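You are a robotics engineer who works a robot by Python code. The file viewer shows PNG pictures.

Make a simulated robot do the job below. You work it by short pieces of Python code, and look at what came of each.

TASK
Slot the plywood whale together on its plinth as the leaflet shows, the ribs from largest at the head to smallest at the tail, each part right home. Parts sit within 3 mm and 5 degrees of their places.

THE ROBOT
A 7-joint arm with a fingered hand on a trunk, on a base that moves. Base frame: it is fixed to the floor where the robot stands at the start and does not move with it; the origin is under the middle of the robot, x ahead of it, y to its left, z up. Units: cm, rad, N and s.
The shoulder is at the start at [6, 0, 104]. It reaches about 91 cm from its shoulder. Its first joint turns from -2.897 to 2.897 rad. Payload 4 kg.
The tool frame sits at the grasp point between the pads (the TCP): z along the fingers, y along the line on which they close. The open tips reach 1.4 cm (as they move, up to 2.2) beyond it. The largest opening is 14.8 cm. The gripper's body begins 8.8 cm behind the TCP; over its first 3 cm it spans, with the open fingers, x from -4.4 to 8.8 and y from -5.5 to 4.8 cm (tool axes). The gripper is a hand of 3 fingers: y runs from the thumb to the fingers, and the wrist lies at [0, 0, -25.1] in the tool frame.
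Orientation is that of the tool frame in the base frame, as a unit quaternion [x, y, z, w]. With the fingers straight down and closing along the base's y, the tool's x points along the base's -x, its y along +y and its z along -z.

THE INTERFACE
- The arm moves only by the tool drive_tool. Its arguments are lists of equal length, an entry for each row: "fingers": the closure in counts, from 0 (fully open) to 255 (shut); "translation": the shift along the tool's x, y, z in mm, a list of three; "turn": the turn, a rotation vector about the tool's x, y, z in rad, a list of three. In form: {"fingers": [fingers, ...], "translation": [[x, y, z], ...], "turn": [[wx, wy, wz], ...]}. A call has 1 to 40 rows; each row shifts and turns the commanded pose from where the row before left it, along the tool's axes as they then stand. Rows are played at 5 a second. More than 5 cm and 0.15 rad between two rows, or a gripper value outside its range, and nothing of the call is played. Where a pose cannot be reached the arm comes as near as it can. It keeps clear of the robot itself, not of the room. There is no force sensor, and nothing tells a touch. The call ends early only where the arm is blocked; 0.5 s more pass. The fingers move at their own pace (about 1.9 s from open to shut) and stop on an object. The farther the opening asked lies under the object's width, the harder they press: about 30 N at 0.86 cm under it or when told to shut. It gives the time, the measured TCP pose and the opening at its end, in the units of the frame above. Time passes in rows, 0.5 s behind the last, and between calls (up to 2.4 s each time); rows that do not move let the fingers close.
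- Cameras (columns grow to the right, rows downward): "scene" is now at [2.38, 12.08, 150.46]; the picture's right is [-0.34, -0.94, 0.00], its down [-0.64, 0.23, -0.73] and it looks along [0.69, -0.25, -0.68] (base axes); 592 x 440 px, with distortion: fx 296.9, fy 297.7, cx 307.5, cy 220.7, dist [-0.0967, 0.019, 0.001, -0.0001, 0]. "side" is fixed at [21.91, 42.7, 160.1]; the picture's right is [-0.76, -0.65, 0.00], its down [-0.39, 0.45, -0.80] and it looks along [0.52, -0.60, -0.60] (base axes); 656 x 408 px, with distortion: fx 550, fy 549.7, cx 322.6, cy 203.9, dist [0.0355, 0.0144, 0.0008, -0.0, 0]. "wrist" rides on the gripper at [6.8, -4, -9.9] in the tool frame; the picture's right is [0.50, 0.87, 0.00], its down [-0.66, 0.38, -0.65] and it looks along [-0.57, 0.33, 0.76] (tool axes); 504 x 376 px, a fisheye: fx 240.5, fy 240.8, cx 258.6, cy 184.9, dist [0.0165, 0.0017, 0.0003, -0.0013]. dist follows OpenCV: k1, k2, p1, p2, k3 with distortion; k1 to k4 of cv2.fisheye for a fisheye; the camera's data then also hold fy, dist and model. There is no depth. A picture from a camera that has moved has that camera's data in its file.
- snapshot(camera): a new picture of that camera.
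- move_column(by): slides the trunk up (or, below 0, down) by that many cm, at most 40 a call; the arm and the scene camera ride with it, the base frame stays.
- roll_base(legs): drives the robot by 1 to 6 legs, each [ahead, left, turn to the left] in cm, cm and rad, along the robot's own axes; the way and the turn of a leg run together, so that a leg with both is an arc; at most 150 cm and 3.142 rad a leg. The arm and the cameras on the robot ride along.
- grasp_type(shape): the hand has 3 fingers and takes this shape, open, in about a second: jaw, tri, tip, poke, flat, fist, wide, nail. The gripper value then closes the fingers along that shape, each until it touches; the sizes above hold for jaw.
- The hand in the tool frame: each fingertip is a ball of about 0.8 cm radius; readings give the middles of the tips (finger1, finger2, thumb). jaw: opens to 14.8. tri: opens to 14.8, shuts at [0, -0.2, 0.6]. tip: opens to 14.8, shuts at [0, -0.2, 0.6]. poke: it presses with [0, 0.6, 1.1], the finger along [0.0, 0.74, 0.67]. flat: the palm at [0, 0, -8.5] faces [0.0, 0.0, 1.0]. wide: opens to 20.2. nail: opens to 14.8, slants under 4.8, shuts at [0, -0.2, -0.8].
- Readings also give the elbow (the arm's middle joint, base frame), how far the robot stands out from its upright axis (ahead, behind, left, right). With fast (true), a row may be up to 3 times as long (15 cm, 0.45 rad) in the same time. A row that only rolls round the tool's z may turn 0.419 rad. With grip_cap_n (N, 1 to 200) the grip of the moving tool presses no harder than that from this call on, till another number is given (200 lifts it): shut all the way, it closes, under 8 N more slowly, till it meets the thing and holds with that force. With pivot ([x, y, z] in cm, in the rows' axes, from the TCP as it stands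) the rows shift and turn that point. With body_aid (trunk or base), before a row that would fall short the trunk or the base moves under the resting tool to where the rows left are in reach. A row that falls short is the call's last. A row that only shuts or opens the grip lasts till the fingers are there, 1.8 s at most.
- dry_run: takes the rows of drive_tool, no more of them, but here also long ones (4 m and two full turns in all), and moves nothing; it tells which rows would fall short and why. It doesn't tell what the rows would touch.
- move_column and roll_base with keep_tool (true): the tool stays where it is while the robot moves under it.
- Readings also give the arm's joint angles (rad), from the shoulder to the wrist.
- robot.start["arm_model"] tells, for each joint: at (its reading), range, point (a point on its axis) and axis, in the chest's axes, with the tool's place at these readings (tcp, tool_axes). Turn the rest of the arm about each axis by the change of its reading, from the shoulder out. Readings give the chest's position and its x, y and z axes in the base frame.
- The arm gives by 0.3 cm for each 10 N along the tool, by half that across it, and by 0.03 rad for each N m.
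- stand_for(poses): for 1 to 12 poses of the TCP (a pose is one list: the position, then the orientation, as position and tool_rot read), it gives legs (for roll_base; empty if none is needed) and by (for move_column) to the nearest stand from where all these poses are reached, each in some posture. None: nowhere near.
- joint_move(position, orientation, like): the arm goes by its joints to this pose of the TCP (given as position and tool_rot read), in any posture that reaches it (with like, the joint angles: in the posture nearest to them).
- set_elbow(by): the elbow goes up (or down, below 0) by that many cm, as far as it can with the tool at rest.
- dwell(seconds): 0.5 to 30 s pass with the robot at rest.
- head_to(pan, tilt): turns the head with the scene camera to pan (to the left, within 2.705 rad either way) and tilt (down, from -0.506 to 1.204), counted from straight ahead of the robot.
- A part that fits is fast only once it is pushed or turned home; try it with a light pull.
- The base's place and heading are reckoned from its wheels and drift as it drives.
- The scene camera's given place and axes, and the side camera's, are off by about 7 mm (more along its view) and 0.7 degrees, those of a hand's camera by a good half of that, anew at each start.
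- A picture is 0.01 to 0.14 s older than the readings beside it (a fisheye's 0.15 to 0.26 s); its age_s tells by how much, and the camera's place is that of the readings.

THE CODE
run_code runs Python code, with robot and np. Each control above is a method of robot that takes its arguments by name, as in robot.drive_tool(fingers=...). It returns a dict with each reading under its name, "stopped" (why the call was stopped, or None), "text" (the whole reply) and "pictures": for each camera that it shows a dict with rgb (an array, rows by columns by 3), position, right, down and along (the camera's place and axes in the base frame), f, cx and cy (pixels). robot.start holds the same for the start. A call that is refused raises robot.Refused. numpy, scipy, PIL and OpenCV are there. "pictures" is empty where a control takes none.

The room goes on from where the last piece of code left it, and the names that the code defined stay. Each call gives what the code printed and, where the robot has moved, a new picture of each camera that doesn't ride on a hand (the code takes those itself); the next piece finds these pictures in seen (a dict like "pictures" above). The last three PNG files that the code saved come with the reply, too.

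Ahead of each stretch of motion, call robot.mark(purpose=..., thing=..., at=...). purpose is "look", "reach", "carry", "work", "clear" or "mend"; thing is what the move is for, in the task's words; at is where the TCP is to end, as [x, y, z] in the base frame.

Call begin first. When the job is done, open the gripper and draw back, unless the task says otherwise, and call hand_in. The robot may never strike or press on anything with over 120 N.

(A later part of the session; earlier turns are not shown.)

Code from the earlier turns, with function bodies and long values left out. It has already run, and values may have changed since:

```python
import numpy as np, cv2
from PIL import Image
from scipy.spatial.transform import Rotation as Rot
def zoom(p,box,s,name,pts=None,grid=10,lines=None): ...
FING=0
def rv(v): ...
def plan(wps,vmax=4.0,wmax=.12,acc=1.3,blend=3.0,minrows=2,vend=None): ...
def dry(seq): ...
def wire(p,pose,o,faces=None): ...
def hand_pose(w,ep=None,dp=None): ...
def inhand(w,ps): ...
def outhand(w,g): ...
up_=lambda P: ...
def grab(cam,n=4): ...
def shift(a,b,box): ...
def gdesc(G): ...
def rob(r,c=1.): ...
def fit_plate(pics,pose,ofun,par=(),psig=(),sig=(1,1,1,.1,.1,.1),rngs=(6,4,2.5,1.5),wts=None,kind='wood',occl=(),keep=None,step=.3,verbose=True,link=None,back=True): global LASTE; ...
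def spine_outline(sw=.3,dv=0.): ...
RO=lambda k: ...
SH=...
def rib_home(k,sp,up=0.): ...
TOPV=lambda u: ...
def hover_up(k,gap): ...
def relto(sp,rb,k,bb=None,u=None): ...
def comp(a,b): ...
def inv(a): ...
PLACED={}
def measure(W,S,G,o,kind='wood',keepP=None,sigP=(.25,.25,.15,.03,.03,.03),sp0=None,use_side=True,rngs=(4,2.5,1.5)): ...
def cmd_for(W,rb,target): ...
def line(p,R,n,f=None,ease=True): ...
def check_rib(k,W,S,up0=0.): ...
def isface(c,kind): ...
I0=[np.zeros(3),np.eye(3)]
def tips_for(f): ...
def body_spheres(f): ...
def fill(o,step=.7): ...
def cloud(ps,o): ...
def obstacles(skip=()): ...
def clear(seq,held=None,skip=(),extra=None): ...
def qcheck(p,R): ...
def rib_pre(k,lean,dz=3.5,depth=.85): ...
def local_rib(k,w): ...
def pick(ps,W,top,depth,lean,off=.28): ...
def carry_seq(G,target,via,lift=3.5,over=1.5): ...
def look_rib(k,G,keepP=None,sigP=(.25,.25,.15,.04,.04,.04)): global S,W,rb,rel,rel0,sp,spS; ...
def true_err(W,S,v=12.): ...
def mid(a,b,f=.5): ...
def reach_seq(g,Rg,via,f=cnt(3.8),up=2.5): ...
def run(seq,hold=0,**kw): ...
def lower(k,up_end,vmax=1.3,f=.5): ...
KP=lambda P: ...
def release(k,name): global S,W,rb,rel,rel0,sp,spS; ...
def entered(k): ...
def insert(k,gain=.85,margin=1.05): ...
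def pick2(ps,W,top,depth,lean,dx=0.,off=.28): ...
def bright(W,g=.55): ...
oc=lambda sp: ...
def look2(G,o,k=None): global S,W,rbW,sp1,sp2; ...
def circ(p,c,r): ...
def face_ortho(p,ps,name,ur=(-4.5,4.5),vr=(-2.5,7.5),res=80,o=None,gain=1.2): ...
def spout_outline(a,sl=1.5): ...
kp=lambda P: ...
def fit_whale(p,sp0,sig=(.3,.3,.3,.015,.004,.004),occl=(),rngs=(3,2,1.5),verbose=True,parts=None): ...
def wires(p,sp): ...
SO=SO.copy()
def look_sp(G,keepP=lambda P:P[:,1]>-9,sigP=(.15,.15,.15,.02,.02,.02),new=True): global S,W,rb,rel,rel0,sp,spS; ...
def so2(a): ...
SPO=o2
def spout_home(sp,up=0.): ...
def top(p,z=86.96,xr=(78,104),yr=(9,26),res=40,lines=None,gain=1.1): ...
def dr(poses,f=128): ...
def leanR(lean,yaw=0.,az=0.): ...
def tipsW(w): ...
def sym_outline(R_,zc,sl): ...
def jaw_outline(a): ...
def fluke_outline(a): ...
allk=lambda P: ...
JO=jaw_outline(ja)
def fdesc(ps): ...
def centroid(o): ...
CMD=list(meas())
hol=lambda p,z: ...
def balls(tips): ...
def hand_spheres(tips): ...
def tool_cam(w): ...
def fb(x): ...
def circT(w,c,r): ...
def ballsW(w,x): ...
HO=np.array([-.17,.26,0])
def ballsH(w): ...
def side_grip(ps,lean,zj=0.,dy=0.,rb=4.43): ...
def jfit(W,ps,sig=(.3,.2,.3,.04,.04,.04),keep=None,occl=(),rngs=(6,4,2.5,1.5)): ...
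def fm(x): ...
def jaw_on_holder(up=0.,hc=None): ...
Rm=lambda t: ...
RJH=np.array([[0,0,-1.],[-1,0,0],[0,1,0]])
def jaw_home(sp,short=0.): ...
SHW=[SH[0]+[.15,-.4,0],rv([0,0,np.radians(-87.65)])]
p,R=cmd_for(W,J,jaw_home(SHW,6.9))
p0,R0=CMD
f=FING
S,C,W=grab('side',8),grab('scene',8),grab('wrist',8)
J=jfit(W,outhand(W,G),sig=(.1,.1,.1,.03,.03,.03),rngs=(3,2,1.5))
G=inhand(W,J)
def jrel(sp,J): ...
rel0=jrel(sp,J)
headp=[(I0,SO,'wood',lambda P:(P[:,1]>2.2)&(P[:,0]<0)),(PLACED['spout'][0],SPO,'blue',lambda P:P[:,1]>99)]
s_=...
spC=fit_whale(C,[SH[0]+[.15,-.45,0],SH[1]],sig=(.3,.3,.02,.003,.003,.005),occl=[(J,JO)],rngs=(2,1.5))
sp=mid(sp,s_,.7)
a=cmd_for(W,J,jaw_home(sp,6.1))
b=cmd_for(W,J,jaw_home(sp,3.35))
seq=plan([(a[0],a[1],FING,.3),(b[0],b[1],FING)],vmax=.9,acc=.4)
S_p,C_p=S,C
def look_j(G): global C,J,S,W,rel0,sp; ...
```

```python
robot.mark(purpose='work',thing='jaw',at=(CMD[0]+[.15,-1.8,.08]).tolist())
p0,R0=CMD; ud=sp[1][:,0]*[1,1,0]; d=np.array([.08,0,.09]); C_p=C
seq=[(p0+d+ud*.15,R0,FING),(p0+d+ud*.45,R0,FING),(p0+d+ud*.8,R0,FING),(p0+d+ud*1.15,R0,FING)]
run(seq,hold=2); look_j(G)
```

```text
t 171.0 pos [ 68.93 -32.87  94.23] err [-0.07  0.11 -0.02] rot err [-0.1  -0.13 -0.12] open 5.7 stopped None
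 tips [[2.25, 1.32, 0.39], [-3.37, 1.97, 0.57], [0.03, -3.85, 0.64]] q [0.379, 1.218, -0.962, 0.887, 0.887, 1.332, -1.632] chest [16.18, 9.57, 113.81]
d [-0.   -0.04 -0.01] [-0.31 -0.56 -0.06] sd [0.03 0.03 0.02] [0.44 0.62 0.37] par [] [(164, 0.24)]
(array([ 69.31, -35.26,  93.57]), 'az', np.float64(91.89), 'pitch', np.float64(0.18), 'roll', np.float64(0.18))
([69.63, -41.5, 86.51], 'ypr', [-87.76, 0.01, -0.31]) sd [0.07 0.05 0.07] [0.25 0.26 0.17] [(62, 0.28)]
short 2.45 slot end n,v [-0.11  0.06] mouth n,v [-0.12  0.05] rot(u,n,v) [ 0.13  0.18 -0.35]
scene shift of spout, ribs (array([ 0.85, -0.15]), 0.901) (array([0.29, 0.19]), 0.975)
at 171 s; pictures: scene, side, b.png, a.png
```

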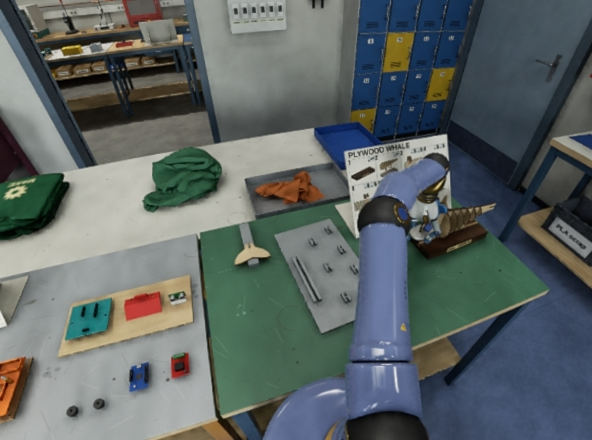

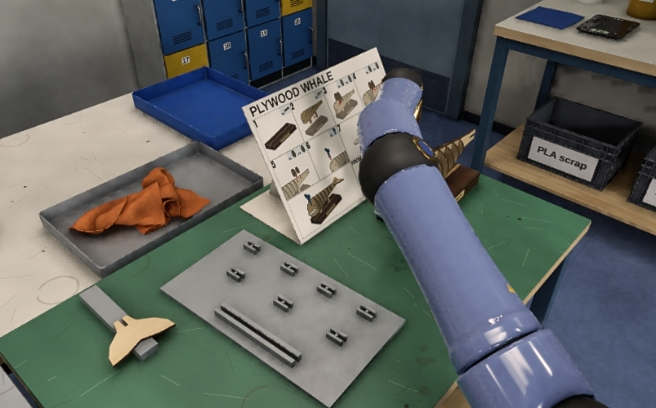

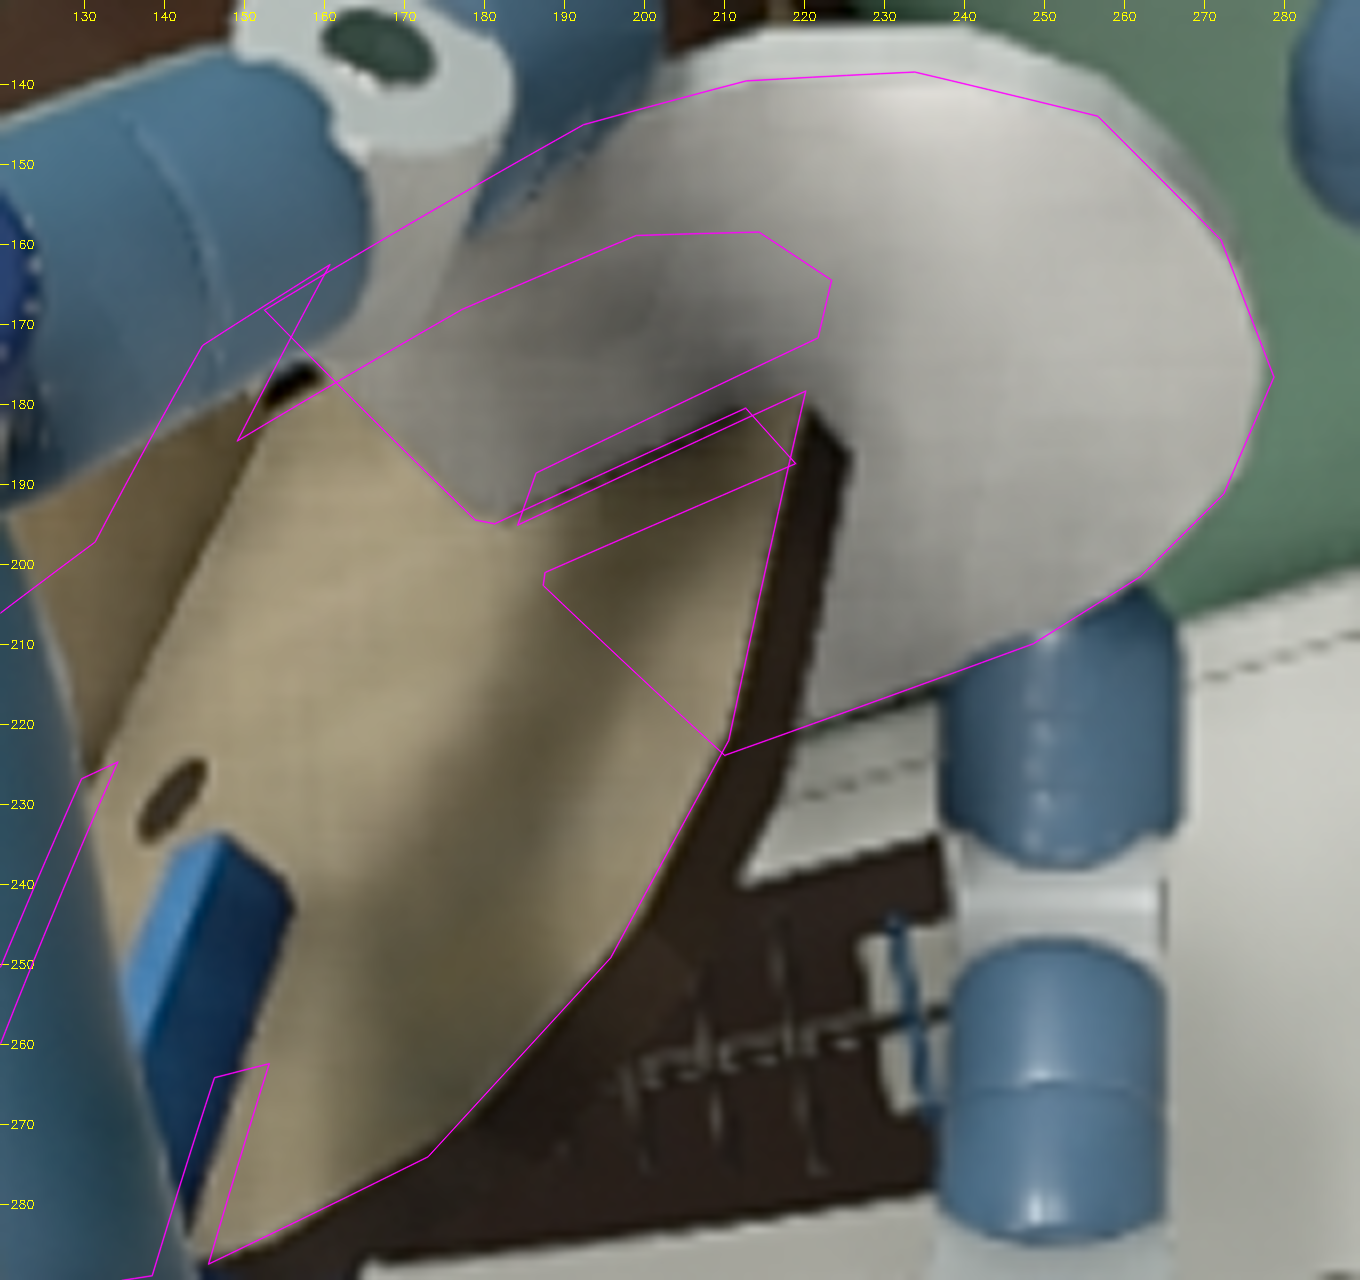

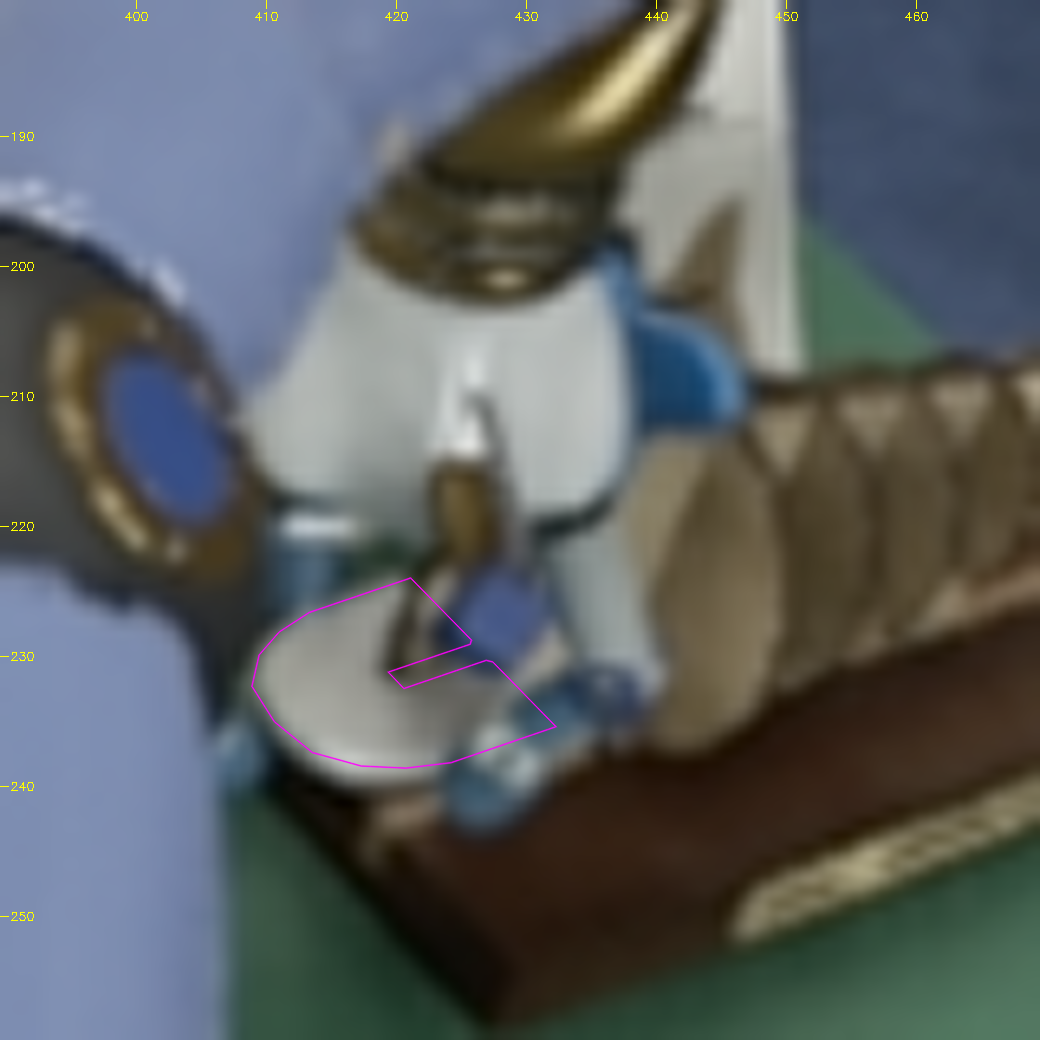

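```python
for nm,b in (('spout lobe',(441,201,449,214)),('rib1',(442,216,452,240)),('ribs',(452,208,475,230)),('tail',(478,200,498,216)),('plinth',(424,244,470,260)),('leaflet',(425,135,455,175))): print(nm,shift(C_p,C,b))
for nm,b in (('tail',(458,125,480,150)),('ribs',(440,145,462,170)),('plinth',(455,160,482,200))): print('side',nm,shift(S_p,S,b))
z=lambda p:cv2.resize(bright(p,.8)['rgb'][185:245,415:465],None,fx=13,fy=13,interpolation=cv2.INTER_CUBIC)
Image.fromarray(np.hstack([z(C_p),z(C)])).save('a.png')
zoom(bright(W,.7),(60,220,330,376),5,'b.png')
t,Rh=hand_pose(W); print('spout in tool frame'); X=cloud(comp(sp,PLACED['spout'][0]),SPO); Xt=(X-t)@Rh-HO; m=Xt[:,2]<-8.3; print(Xt[m].min(0),Xt[m].max(0),'min radius',np.hypot(Xt[m,0],Xt[m,1]).min())
for f_ in (np.array([[2.25,1.32,.39],[-3.37,1.97,.57],[.03,-3.85,.64]]),):
    Sx=hand_spheres(f_); dd=np.linalg.norm(Sx[:,None,:3]-Xt[None],axis=2).min(1)-Sx[:,3]-.3; print('finger clearance',dd.min(),Sx[dd.argmin()])
```

```text
spout lobe (array([ 0.38, -0.16]), 0.961)
rib1 (array([ 0.61, -0.14]), 0.986)
ribs (array([ 0.3 , -0.01]), 0.947)
tail (array([0.23, 0.31]), 0.99)
plinth (array([ 0.06, -0.02]), 0.996)
leaflet (array([ 0.63, -0.74]), 0.842)
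side tail (array([0.5 , 0.18]), 0.991)
side ribs (array([ 0.58, -0.31]), 0.948)
side plinth (array([-0.  ,  0.01]), 0.999)
spout in tool frame
[ -7.31  -5.85 -10.39] [-4.1  -0.19 -8.3 ] min radius 6.446870422753706
finger clearance 2.955440185151323 [-3.78  2.21 -7.78  1.05]
at 171 s; pictures: a.png, b.png
```

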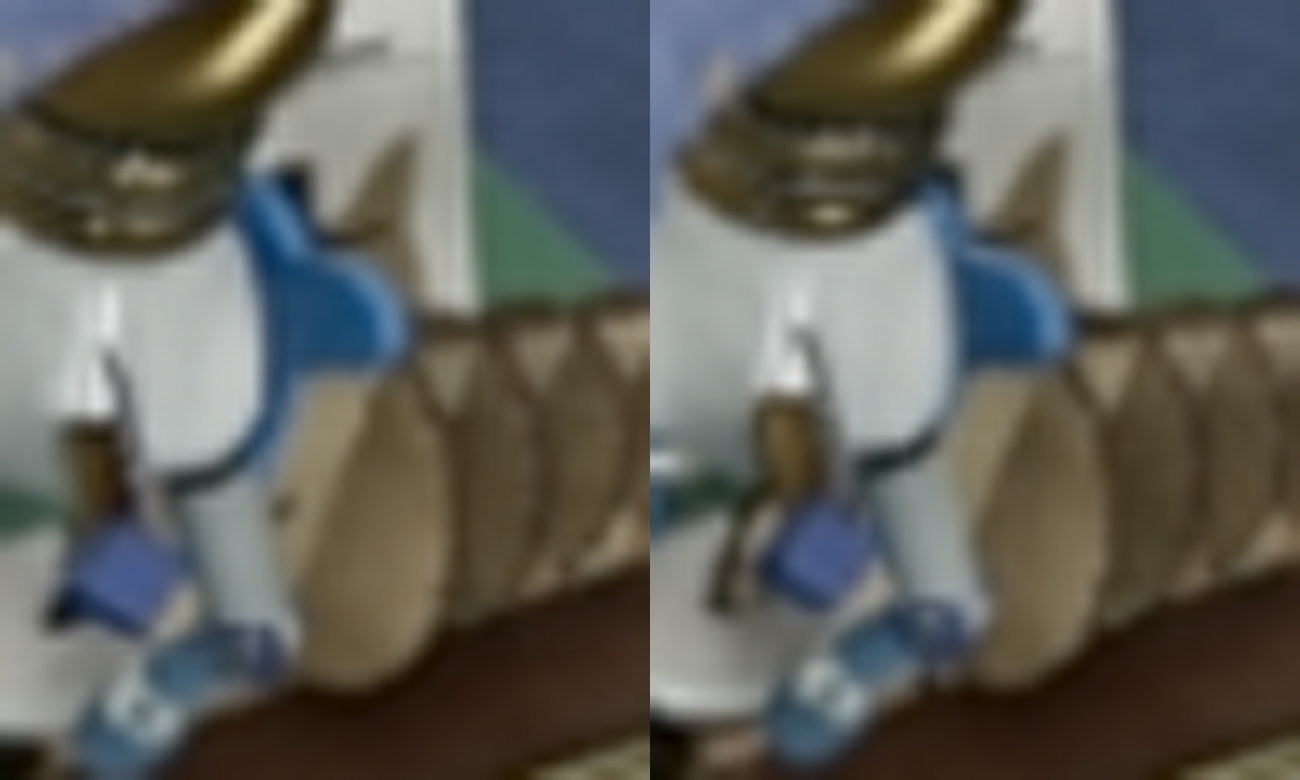

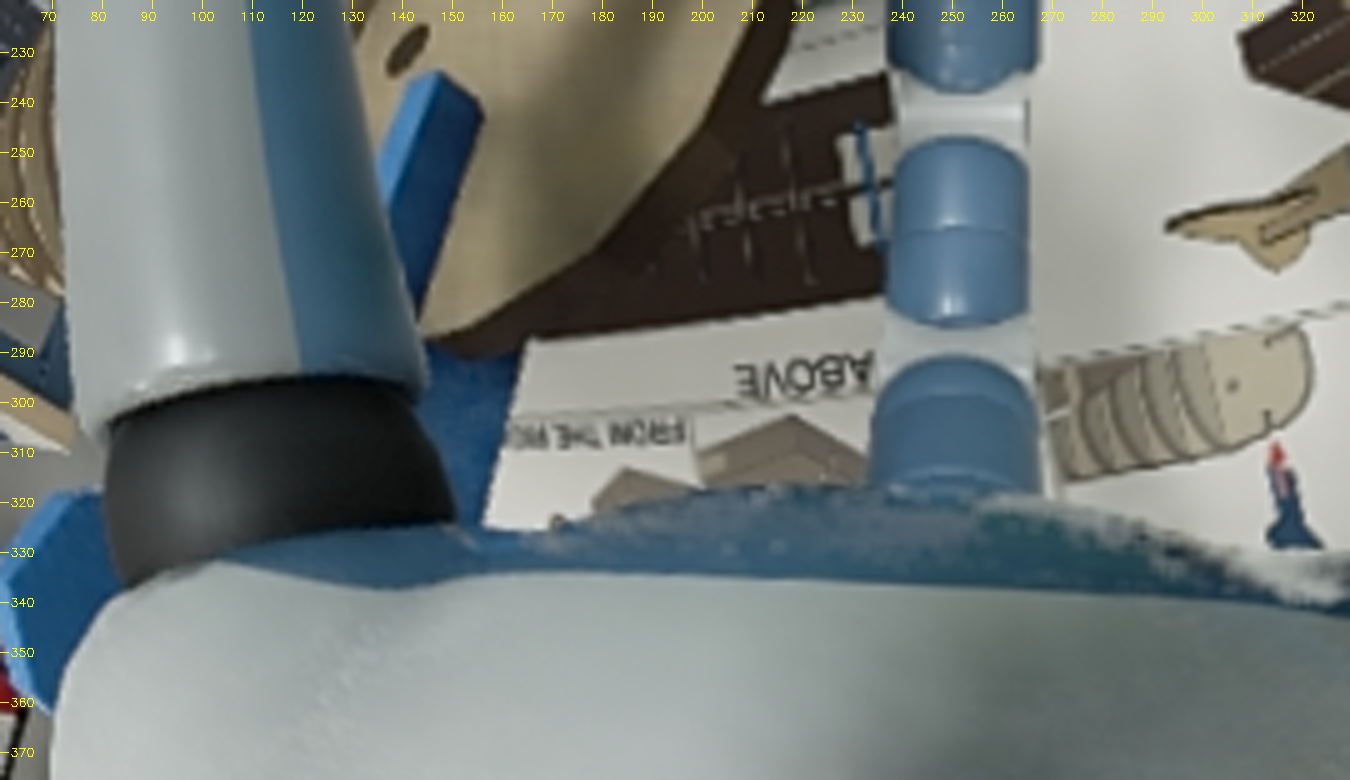

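```python
p0,R0=CMD; d=np.array([0,0,-.15])
run([(p0+d+ud*.15,R0,FING),(p0+d+ud*.42,R0,FING)],hold=2); look_j(G)
def moved():
    for nm,b in (('spout lobe',(442,201,449,214)),('rib1',(443,216,452,240)),('tail',(478,200,498,216)),('plinth',(424,246,470,260))): print(nm,shift(C_p,C,b),end='; ')
    for nm,b in (('tail',(458,125,480,150)),('plinth',(455,160,482,200))): print('side',nm,shift(S_p,S,b),end='; ')
moved()
```

```text
t 172.0 pos [ 69.06 -33.3   94.07] err [ 0.04  0.1  -0.03] rot err [-0.1  -0.13 -0.12] open 5.7 stopped None
 tips [[2.25, 1.32, 0.39], [-3.37, 1.97, 0.57], [0.03, -3.85, 0.64]] q [0.394, 1.23, -0.958, 0.855, 0.887, 1.34, -1.623] chest [16.18, 9.57, 113.81]
d [-0.   -0.03 -0.01] [-0.14 -0.39  0.17] sd [0.03 0.03 0.02] [0.45 0.67 0.43] par [] [(152, 0.25)]
(array([ 69.47, -35.7 ,  93.42]), 'az', np.float64(92.09), 'pitch', np.float64(0.0), 'roll', np.float64(0.39))
([69.59, -41.41, 86.57], 'ypr', [-87.8, 0.04, -0.32]) sd [0.07 0.06 0.06] [0.26 0.26 0.17] [(67, 0.34)]
short 1.91 slot end n,v [ 0.06 -0.16] mouth n,v [ 0.06 -0.15] rot(u,n,v) [-0.07 -0.04 -0.11]
scene shift of spout, ribs (array([1.07, 0.01]), 0.812) (array([0.2 , 0.08]), 0.985)
spout lobe (array([ 0.13, -0.07]), 0.984); rib1 (array([ 0.12, -0.02]), 0.992); tail (array([0.18, 0.16]), 0.993); plinth (array([0.  , 0.02]), 0.999); side tail (array([ 0.25, -0.02]), 0.995); side plinth (array([ 0.16, -0.18]), 0.988);
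at 172 s; pictures: scene, side, b.png, a.png
```

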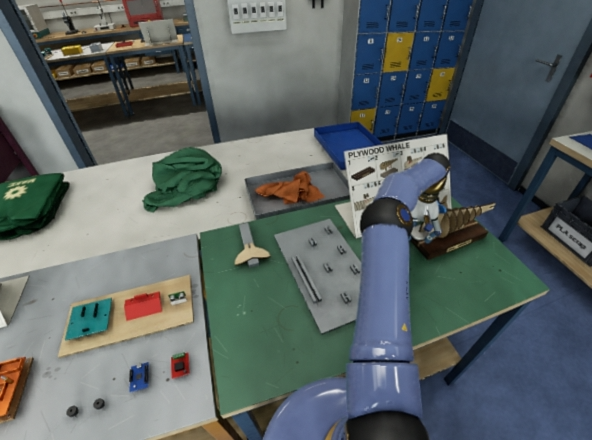

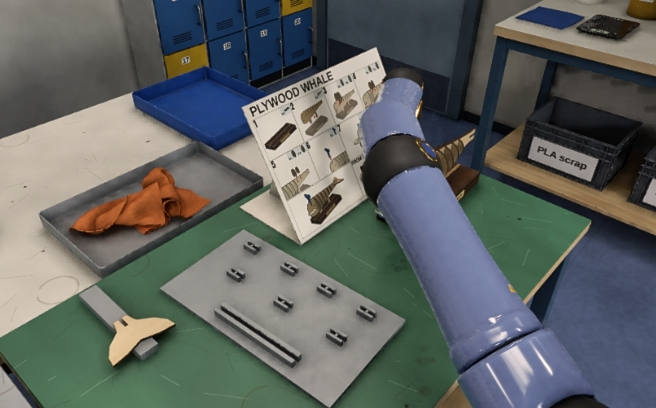

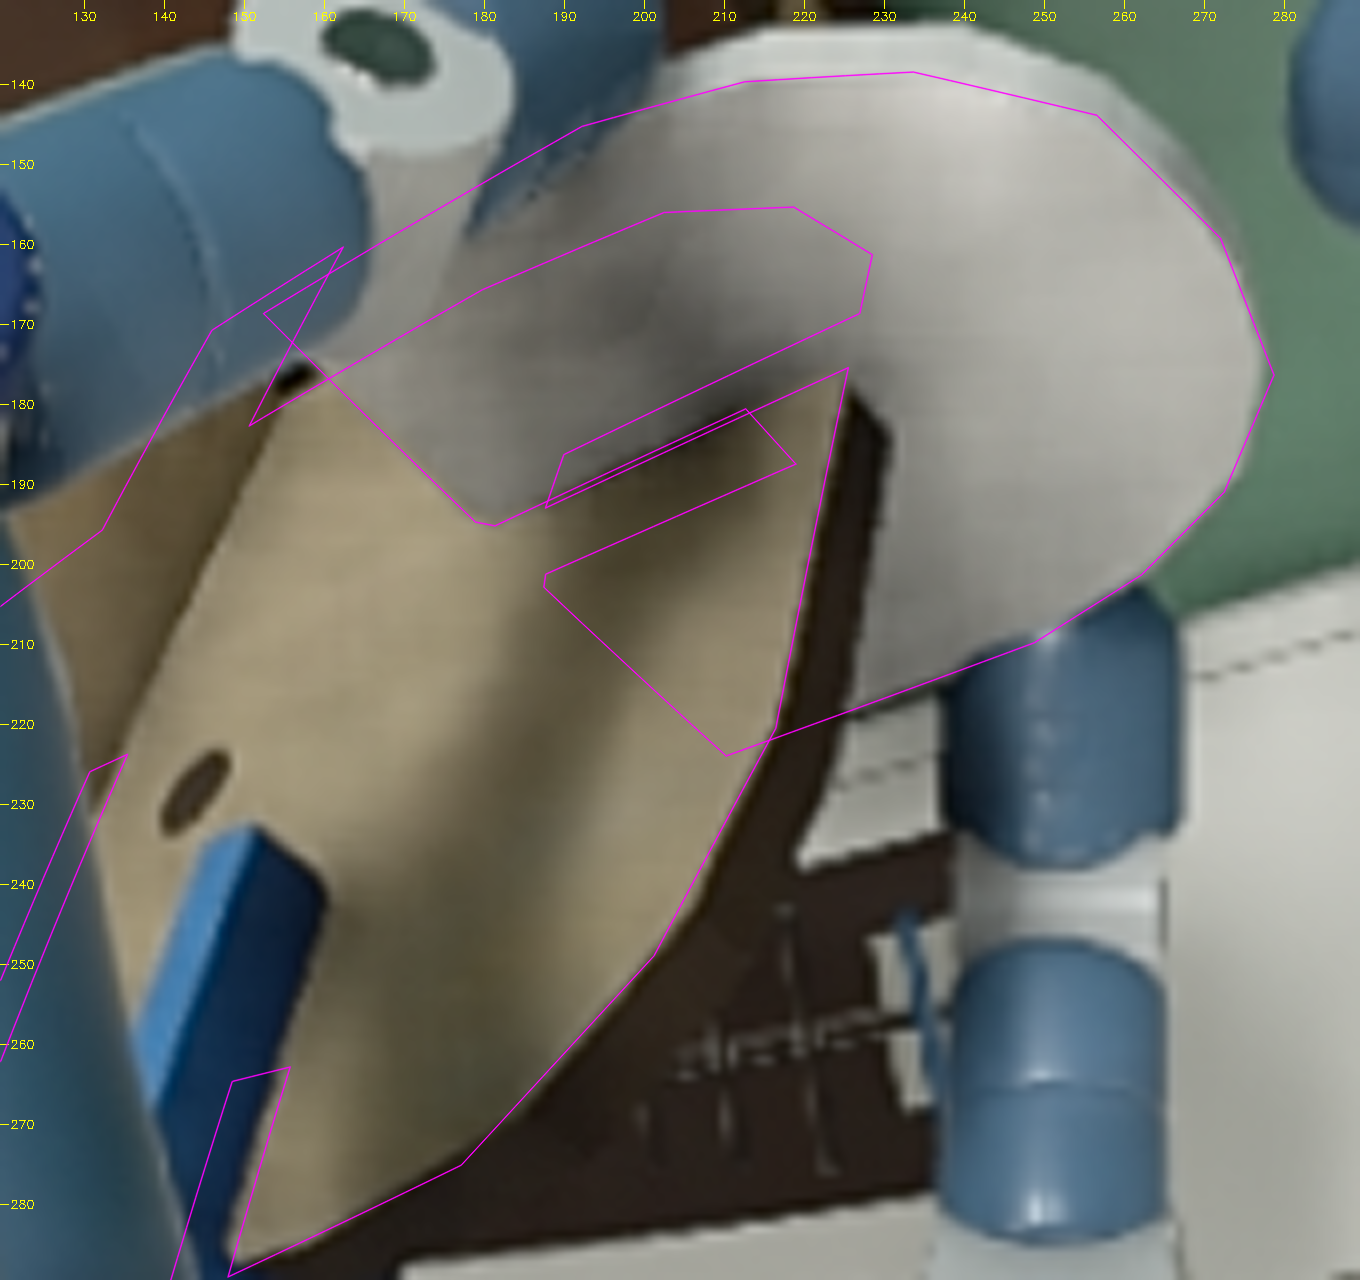

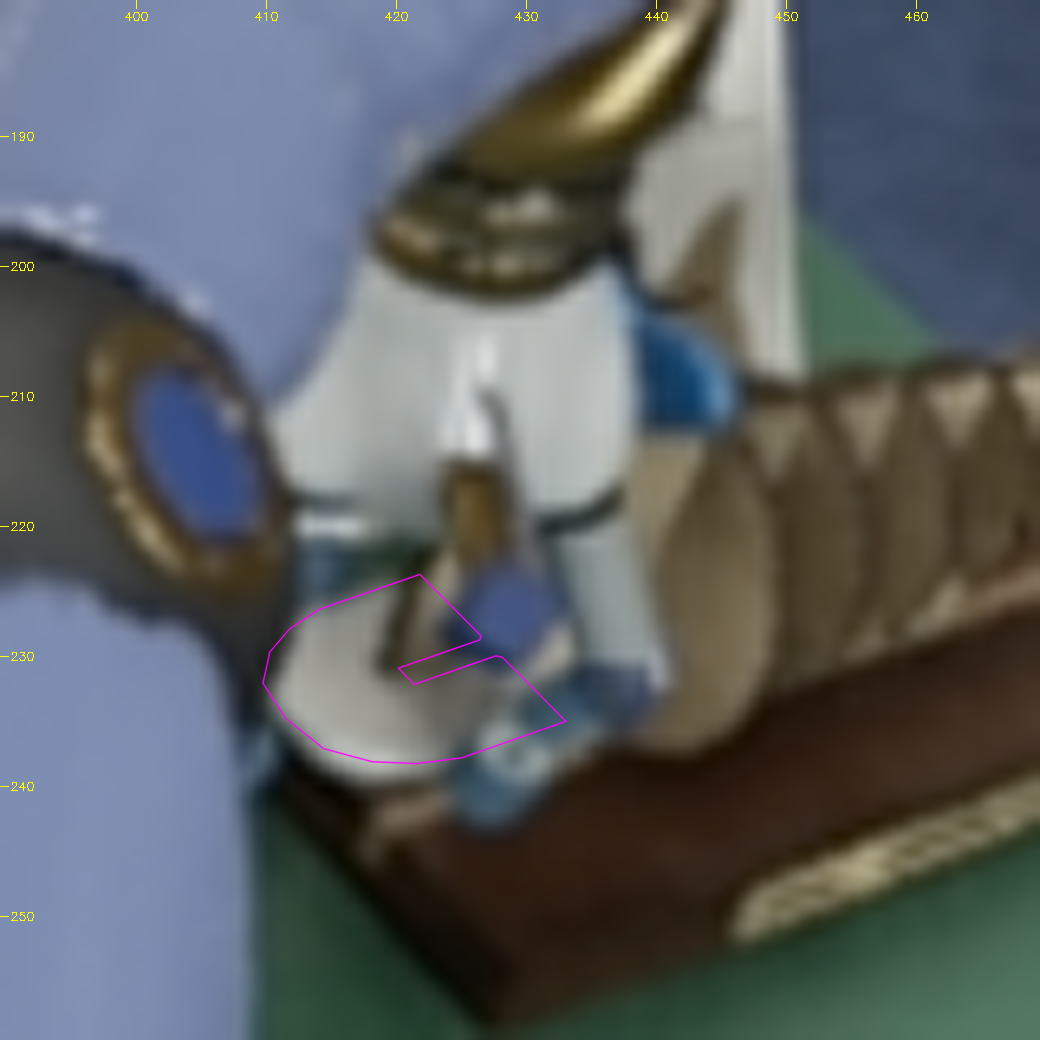

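```python
p0,R0=CMD; d=np.array([-.04,0,0])
run([(p0+d+ud*t,R0,FING) for t in (.3,.75,1.2)],hold=2); look_j(G); moved()
```

```text
t 173.1 pos [ 69.07 -34.53  94.01] err [ 0.05  0.07 -0.09] rot err [-0.36 -0.12 -0.02] open 5.7 stopped None
 tips [[2.25, 1.32, 0.39], [-3.37, 1.97, 0.57], [0.03, -3.85, 0.64]] q [0.44, 1.255, -0.951, 0.78, 0.885, 1.361, -1.607] chest [16.18, 9.59, 113.81]
d [-0.01 -0.01 -0.02] [ 0.23 -0.44  0.06] sd [0.03 0.03 0.02] [0.46 0.59 0.44] par [] [(156, 0.24)]
(array([ 69.39, -36.84,  93.31]), 'az', np.float64(92.1), 'pitch', np.float64(-0.54), 'roll', np.float64(0.32))
([69.46, -41.33, 86.46], 'ypr', [-87.8, -0.09, -0.36]) sd [0.06 0.05 0.07] [0.26 0.26 0.17] [(58, 0.29)]
short 0.68 slot end n,v [ 0.05 -0.14] mouth n,v [ 0.05 -0.12] rot(u,n,v) [ 0.04 -0.45 -0.11]
Traceback (most recent call last):
  File "code143", line 2, in <module>
    run([(p0+d+ud*t,R0,FING) for t in (.3,.75,1.2)],hold=2); look_j(G); moved()
                                                             ~~~~~~^^^
  File "code139", line 12, in look_j
    print('scene shift of spout, ribs',shift(C_p,C,(437,200,450,215)),shift(C_p,C,(455,203,495,230)))
                                       ~~~~~^^^^^^^^^^^^^^^^^^^^^^^^^
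  File "code38", line 8, in shift
    M=np.array([[1,0,x0],[0,1,y0]],np.float32); cc,M=cv2.findTransformECC(A[y0:y1,x0:x1],B,M,cv2.MOTION_TRANSLATION,(3,100,1e-5),None,1); return np.round(M[:,2]-[x0,y0],2),round(cc,3)
                                                     ~~~~~~~~~~~~~~~~~~~~^^^^^^^^^^^^^^^^^^^^^^^^^^^^^^^^^^^^^^^^^^^^^^^^^^^^^^^^^^^^^^^
cv2.error: OpenCV(4.12.0) /io/opencv/modules/video/src/ecc.cpp:589: error: (-7:Iterations do not converge) The algorithm stopped before its convergence. The correlation is going to be minimized. Images may be uncorrelated or non-overlapped in function 'findTransformECC'
at 173 s; pictures: scene, side
```

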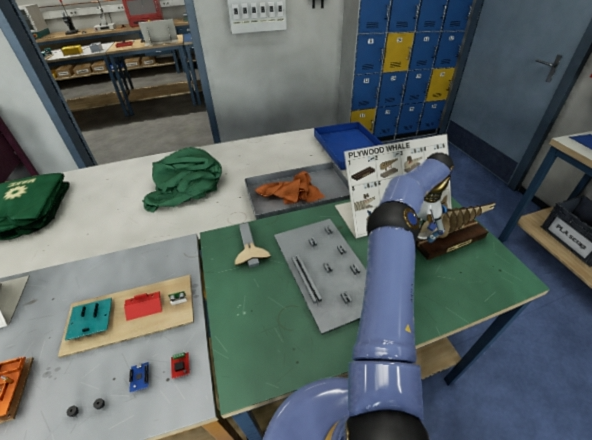

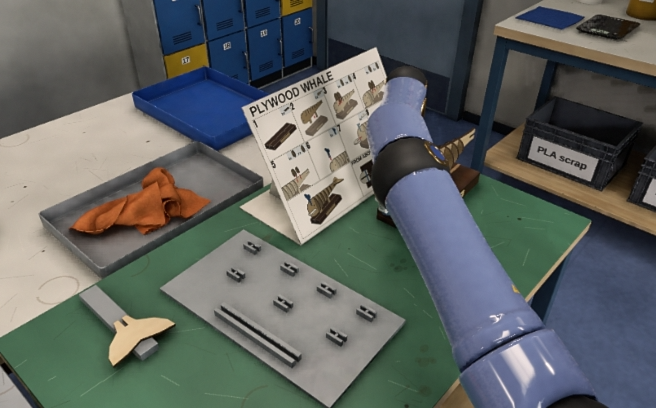

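```python
def look_j(G,new=True):
    global S,C,W,J,sp,rel0
    if new: S,C,W=grab('side',8),grab('scene',8),grab('wrist',8)
    J,_=fit_plate([W],outhand(W,G),lambda a:JO,sig=(.08,.08,.08,.02,.02,.02),rngs=(3,2,1.5),step=.1,kind='white',occl=[(sp,SO)]); print(fdesc(J))
    sp=fit_whale(W,sp,sig=(.2,.2,.12,.006,.005,.003),occl=[(J,JO)],rngs=(4,2.5,1.5,1.5),parts=headp[:1]); rel0=jrel(sp,J)
    zoom(bright(W,.7),(50,130,300,376),5,'b.png',lines=wire(W,sp,SO)+wire(W,J,JO)+wire(W,comp(sp,PLACED['spout'][0]),SPO))
    zoom(bright(C,.8),(400,180,480,260),13,'a.png')
def moved():
    for nm,A,B,b in (('ribs',C_p,C,(452,208,475,230)),('tail',C_p,C,(478,200,498,216)),('plinth',C_p,C,(430,246,470,260)),('side tail',S_p,S,(462,125,480,145)),('side plinth',S_p,S,(466,162,482,190))):
        try: print(nm,shift(A,B,b),end='; ')
        except Exception: print(nm,'n/a')
look_j(G,False); moved()
```

```text
d [-0.01 -0.01 -0.01] [ 0.21 -0.57  0.08] sd [0.03 0.03 0.02] [0.46 0.7  0.44] par [] [(150, 0.25)]
(array([ 69.38, -36.84,  93.31]), 'az', np.float64(91.97), 'pitch', np.float64(-0.52), 'roll', np.float64(0.34))
([69.47, -41.36, 86.43], 'ypr', [-87.8, -0.13, -0.45]) sd [0.06 0.05 0.06] [0.26 0.26 0.17] [(59, 0.28)]
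short 0.7 slot end n,v [ 0.03 -0.1 ] mouth n,v [ 0.02 -0.09] rot(u,n,v) [ 0.11 -0.39 -0.23]
ribs (array([0.2 , 0.07]), 0.951); tail (array([0.15, 0.15]), 0.992); plinth (array([ 0.19, -0.01]), 0.997); side tail (array([ 0.28, -0.09]), 0.996); side plinth (array([-0.02,  0.01]), 0.999);
at 173 s; pictures: b.png, a.png
```

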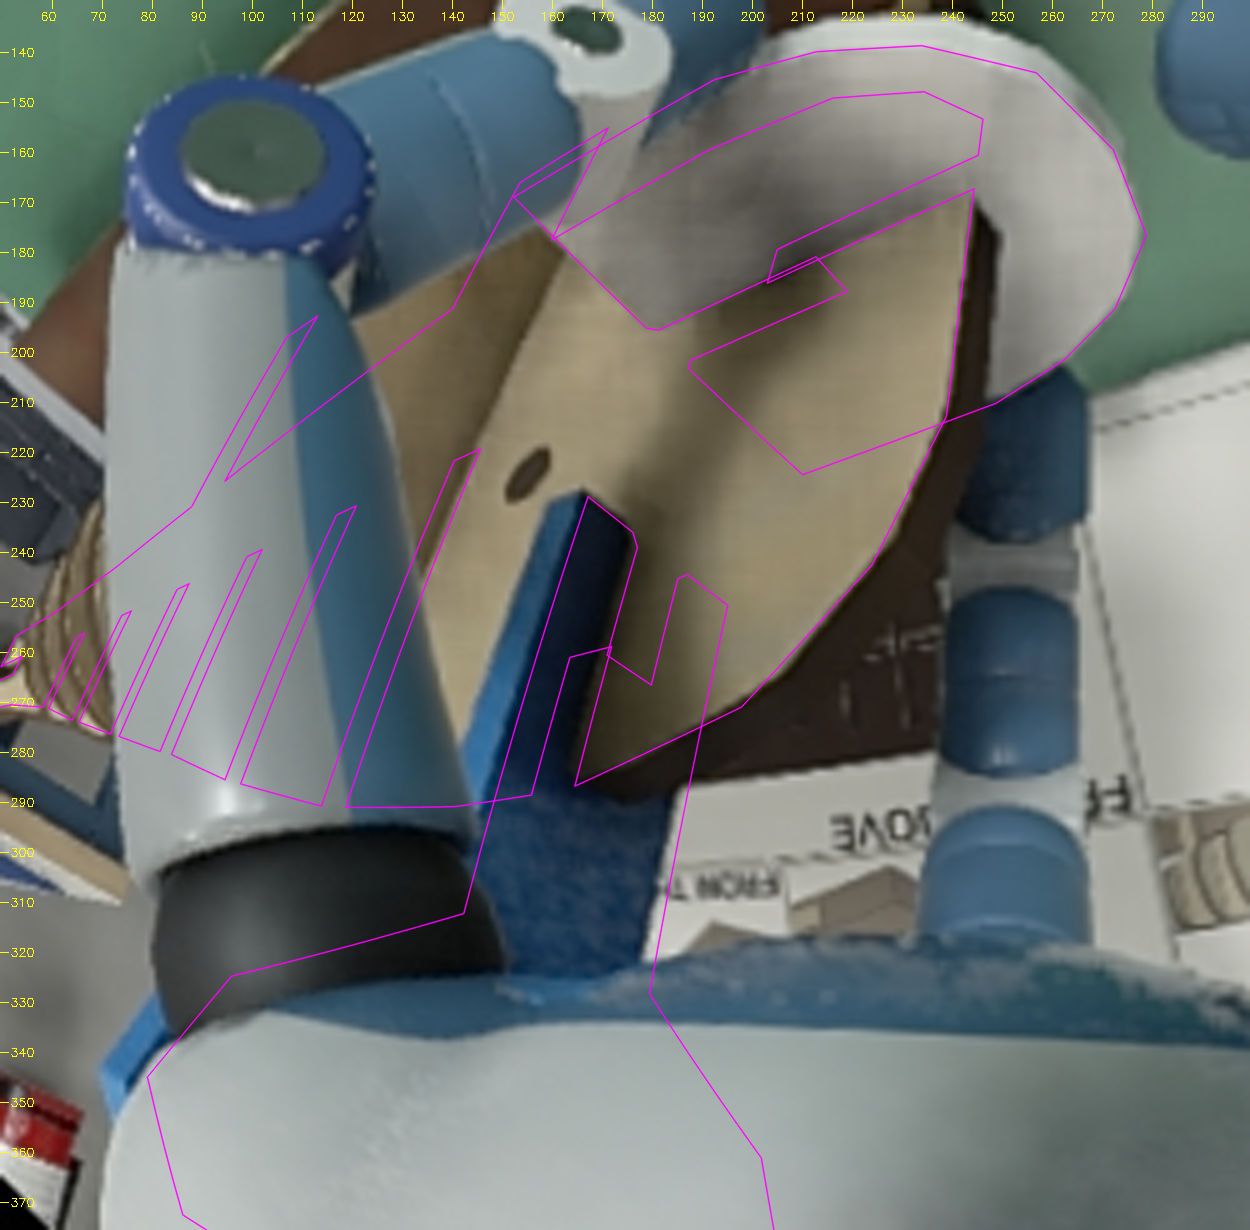

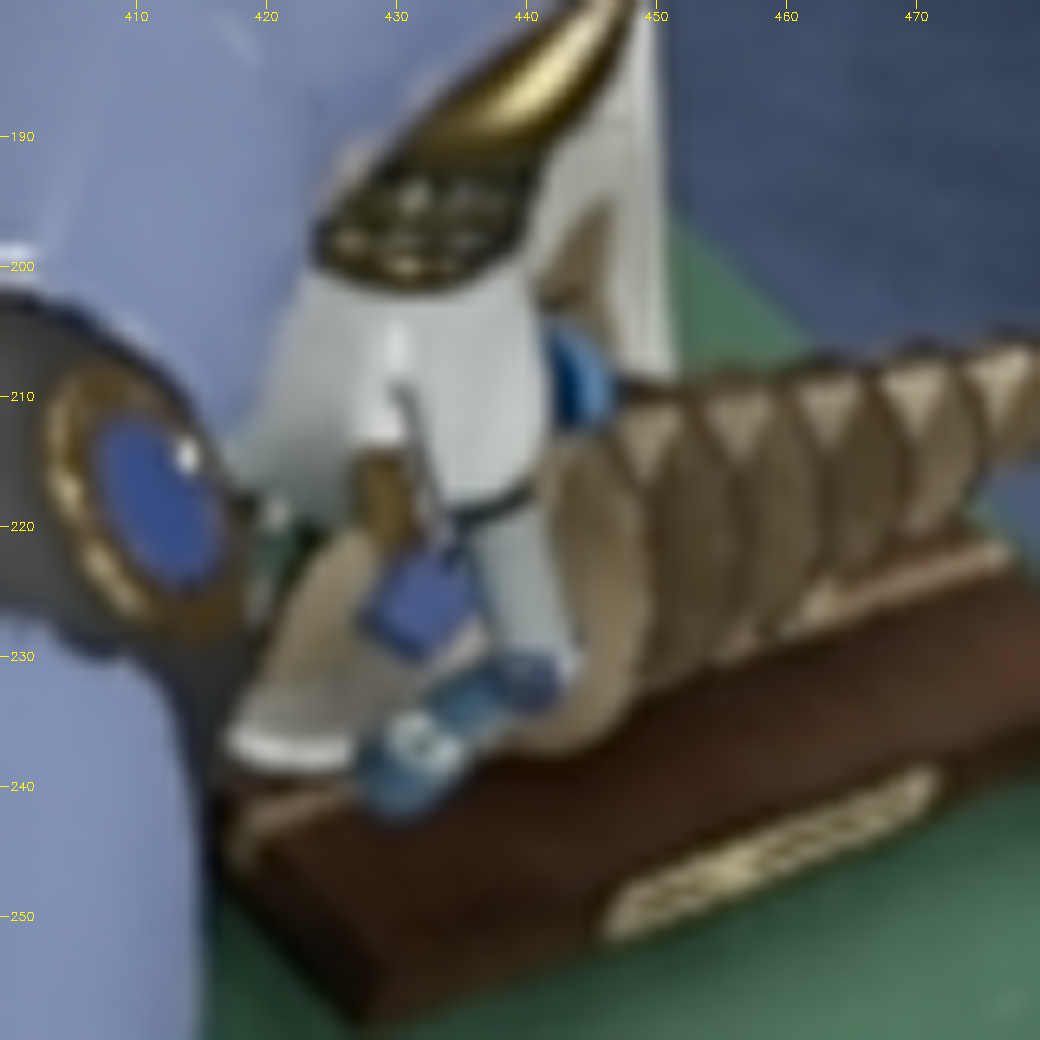

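```python
p0,R0=CMD; W_q=W
run([(p0+ud*t,R0,FING) for t in (.22,.45)],hold=2); look_j(G); moved(); print(shift(C_p,C,(443,201,449,214)))
```

```text
t 174.0 pos [ 68.99 -34.87  94.16] err [-0.05  0.18  0.06] rot err [-0.83 -0.25 -0.02] open 5.7 stopped None
 tips [[2.25, 1.32, 0.39], [-3.37, 1.97, 0.57], [0.03, -3.85, 0.64]] q [0.45, 1.26, -0.951, 0.759, 0.881, 1.363, -1.6] chest [16.17, 9.62, 113.82]
d [-0.02 -0.01 -0.03] [-1.   -0.69  0.18] sd [0.03 0.03 0.02] [0.47 0.68 0.45] par [] [(144, 0.25)]
(array([ 69.38, -37.28,  93.53]), 'az', np.float64(91.79), 'pitch', np.float64(0.23), 'roll', np.float64(0.38))
([69.47, -41.53, 86.6], 'ypr', [-87.77, -0.08, -0.65]) sd [0.06 0.05 0.06] [0.26 0.26 0.17] [(62, 0.28)]
short 0.44 slot end n,v [-0.   -0.06] mouth n,v [-0.02 -0.08] rot(u,n,v) [ 0.27  0.31 -0.44]
ribs (array([ 0.44, -0.11]), 0.937); tail (array([0.25, 0.3 ]), 0.991); plinth (array([ 0.41, -0.1 ]), 0.993); side tail (array([0.32, 0.17]), 0.993); side plinth (array([-0.01,  0.01]), 0.999); (array([ 0.42, -0.44]), 0.849)
at 174 s; pictures: scene, side, b.png, a.png
```

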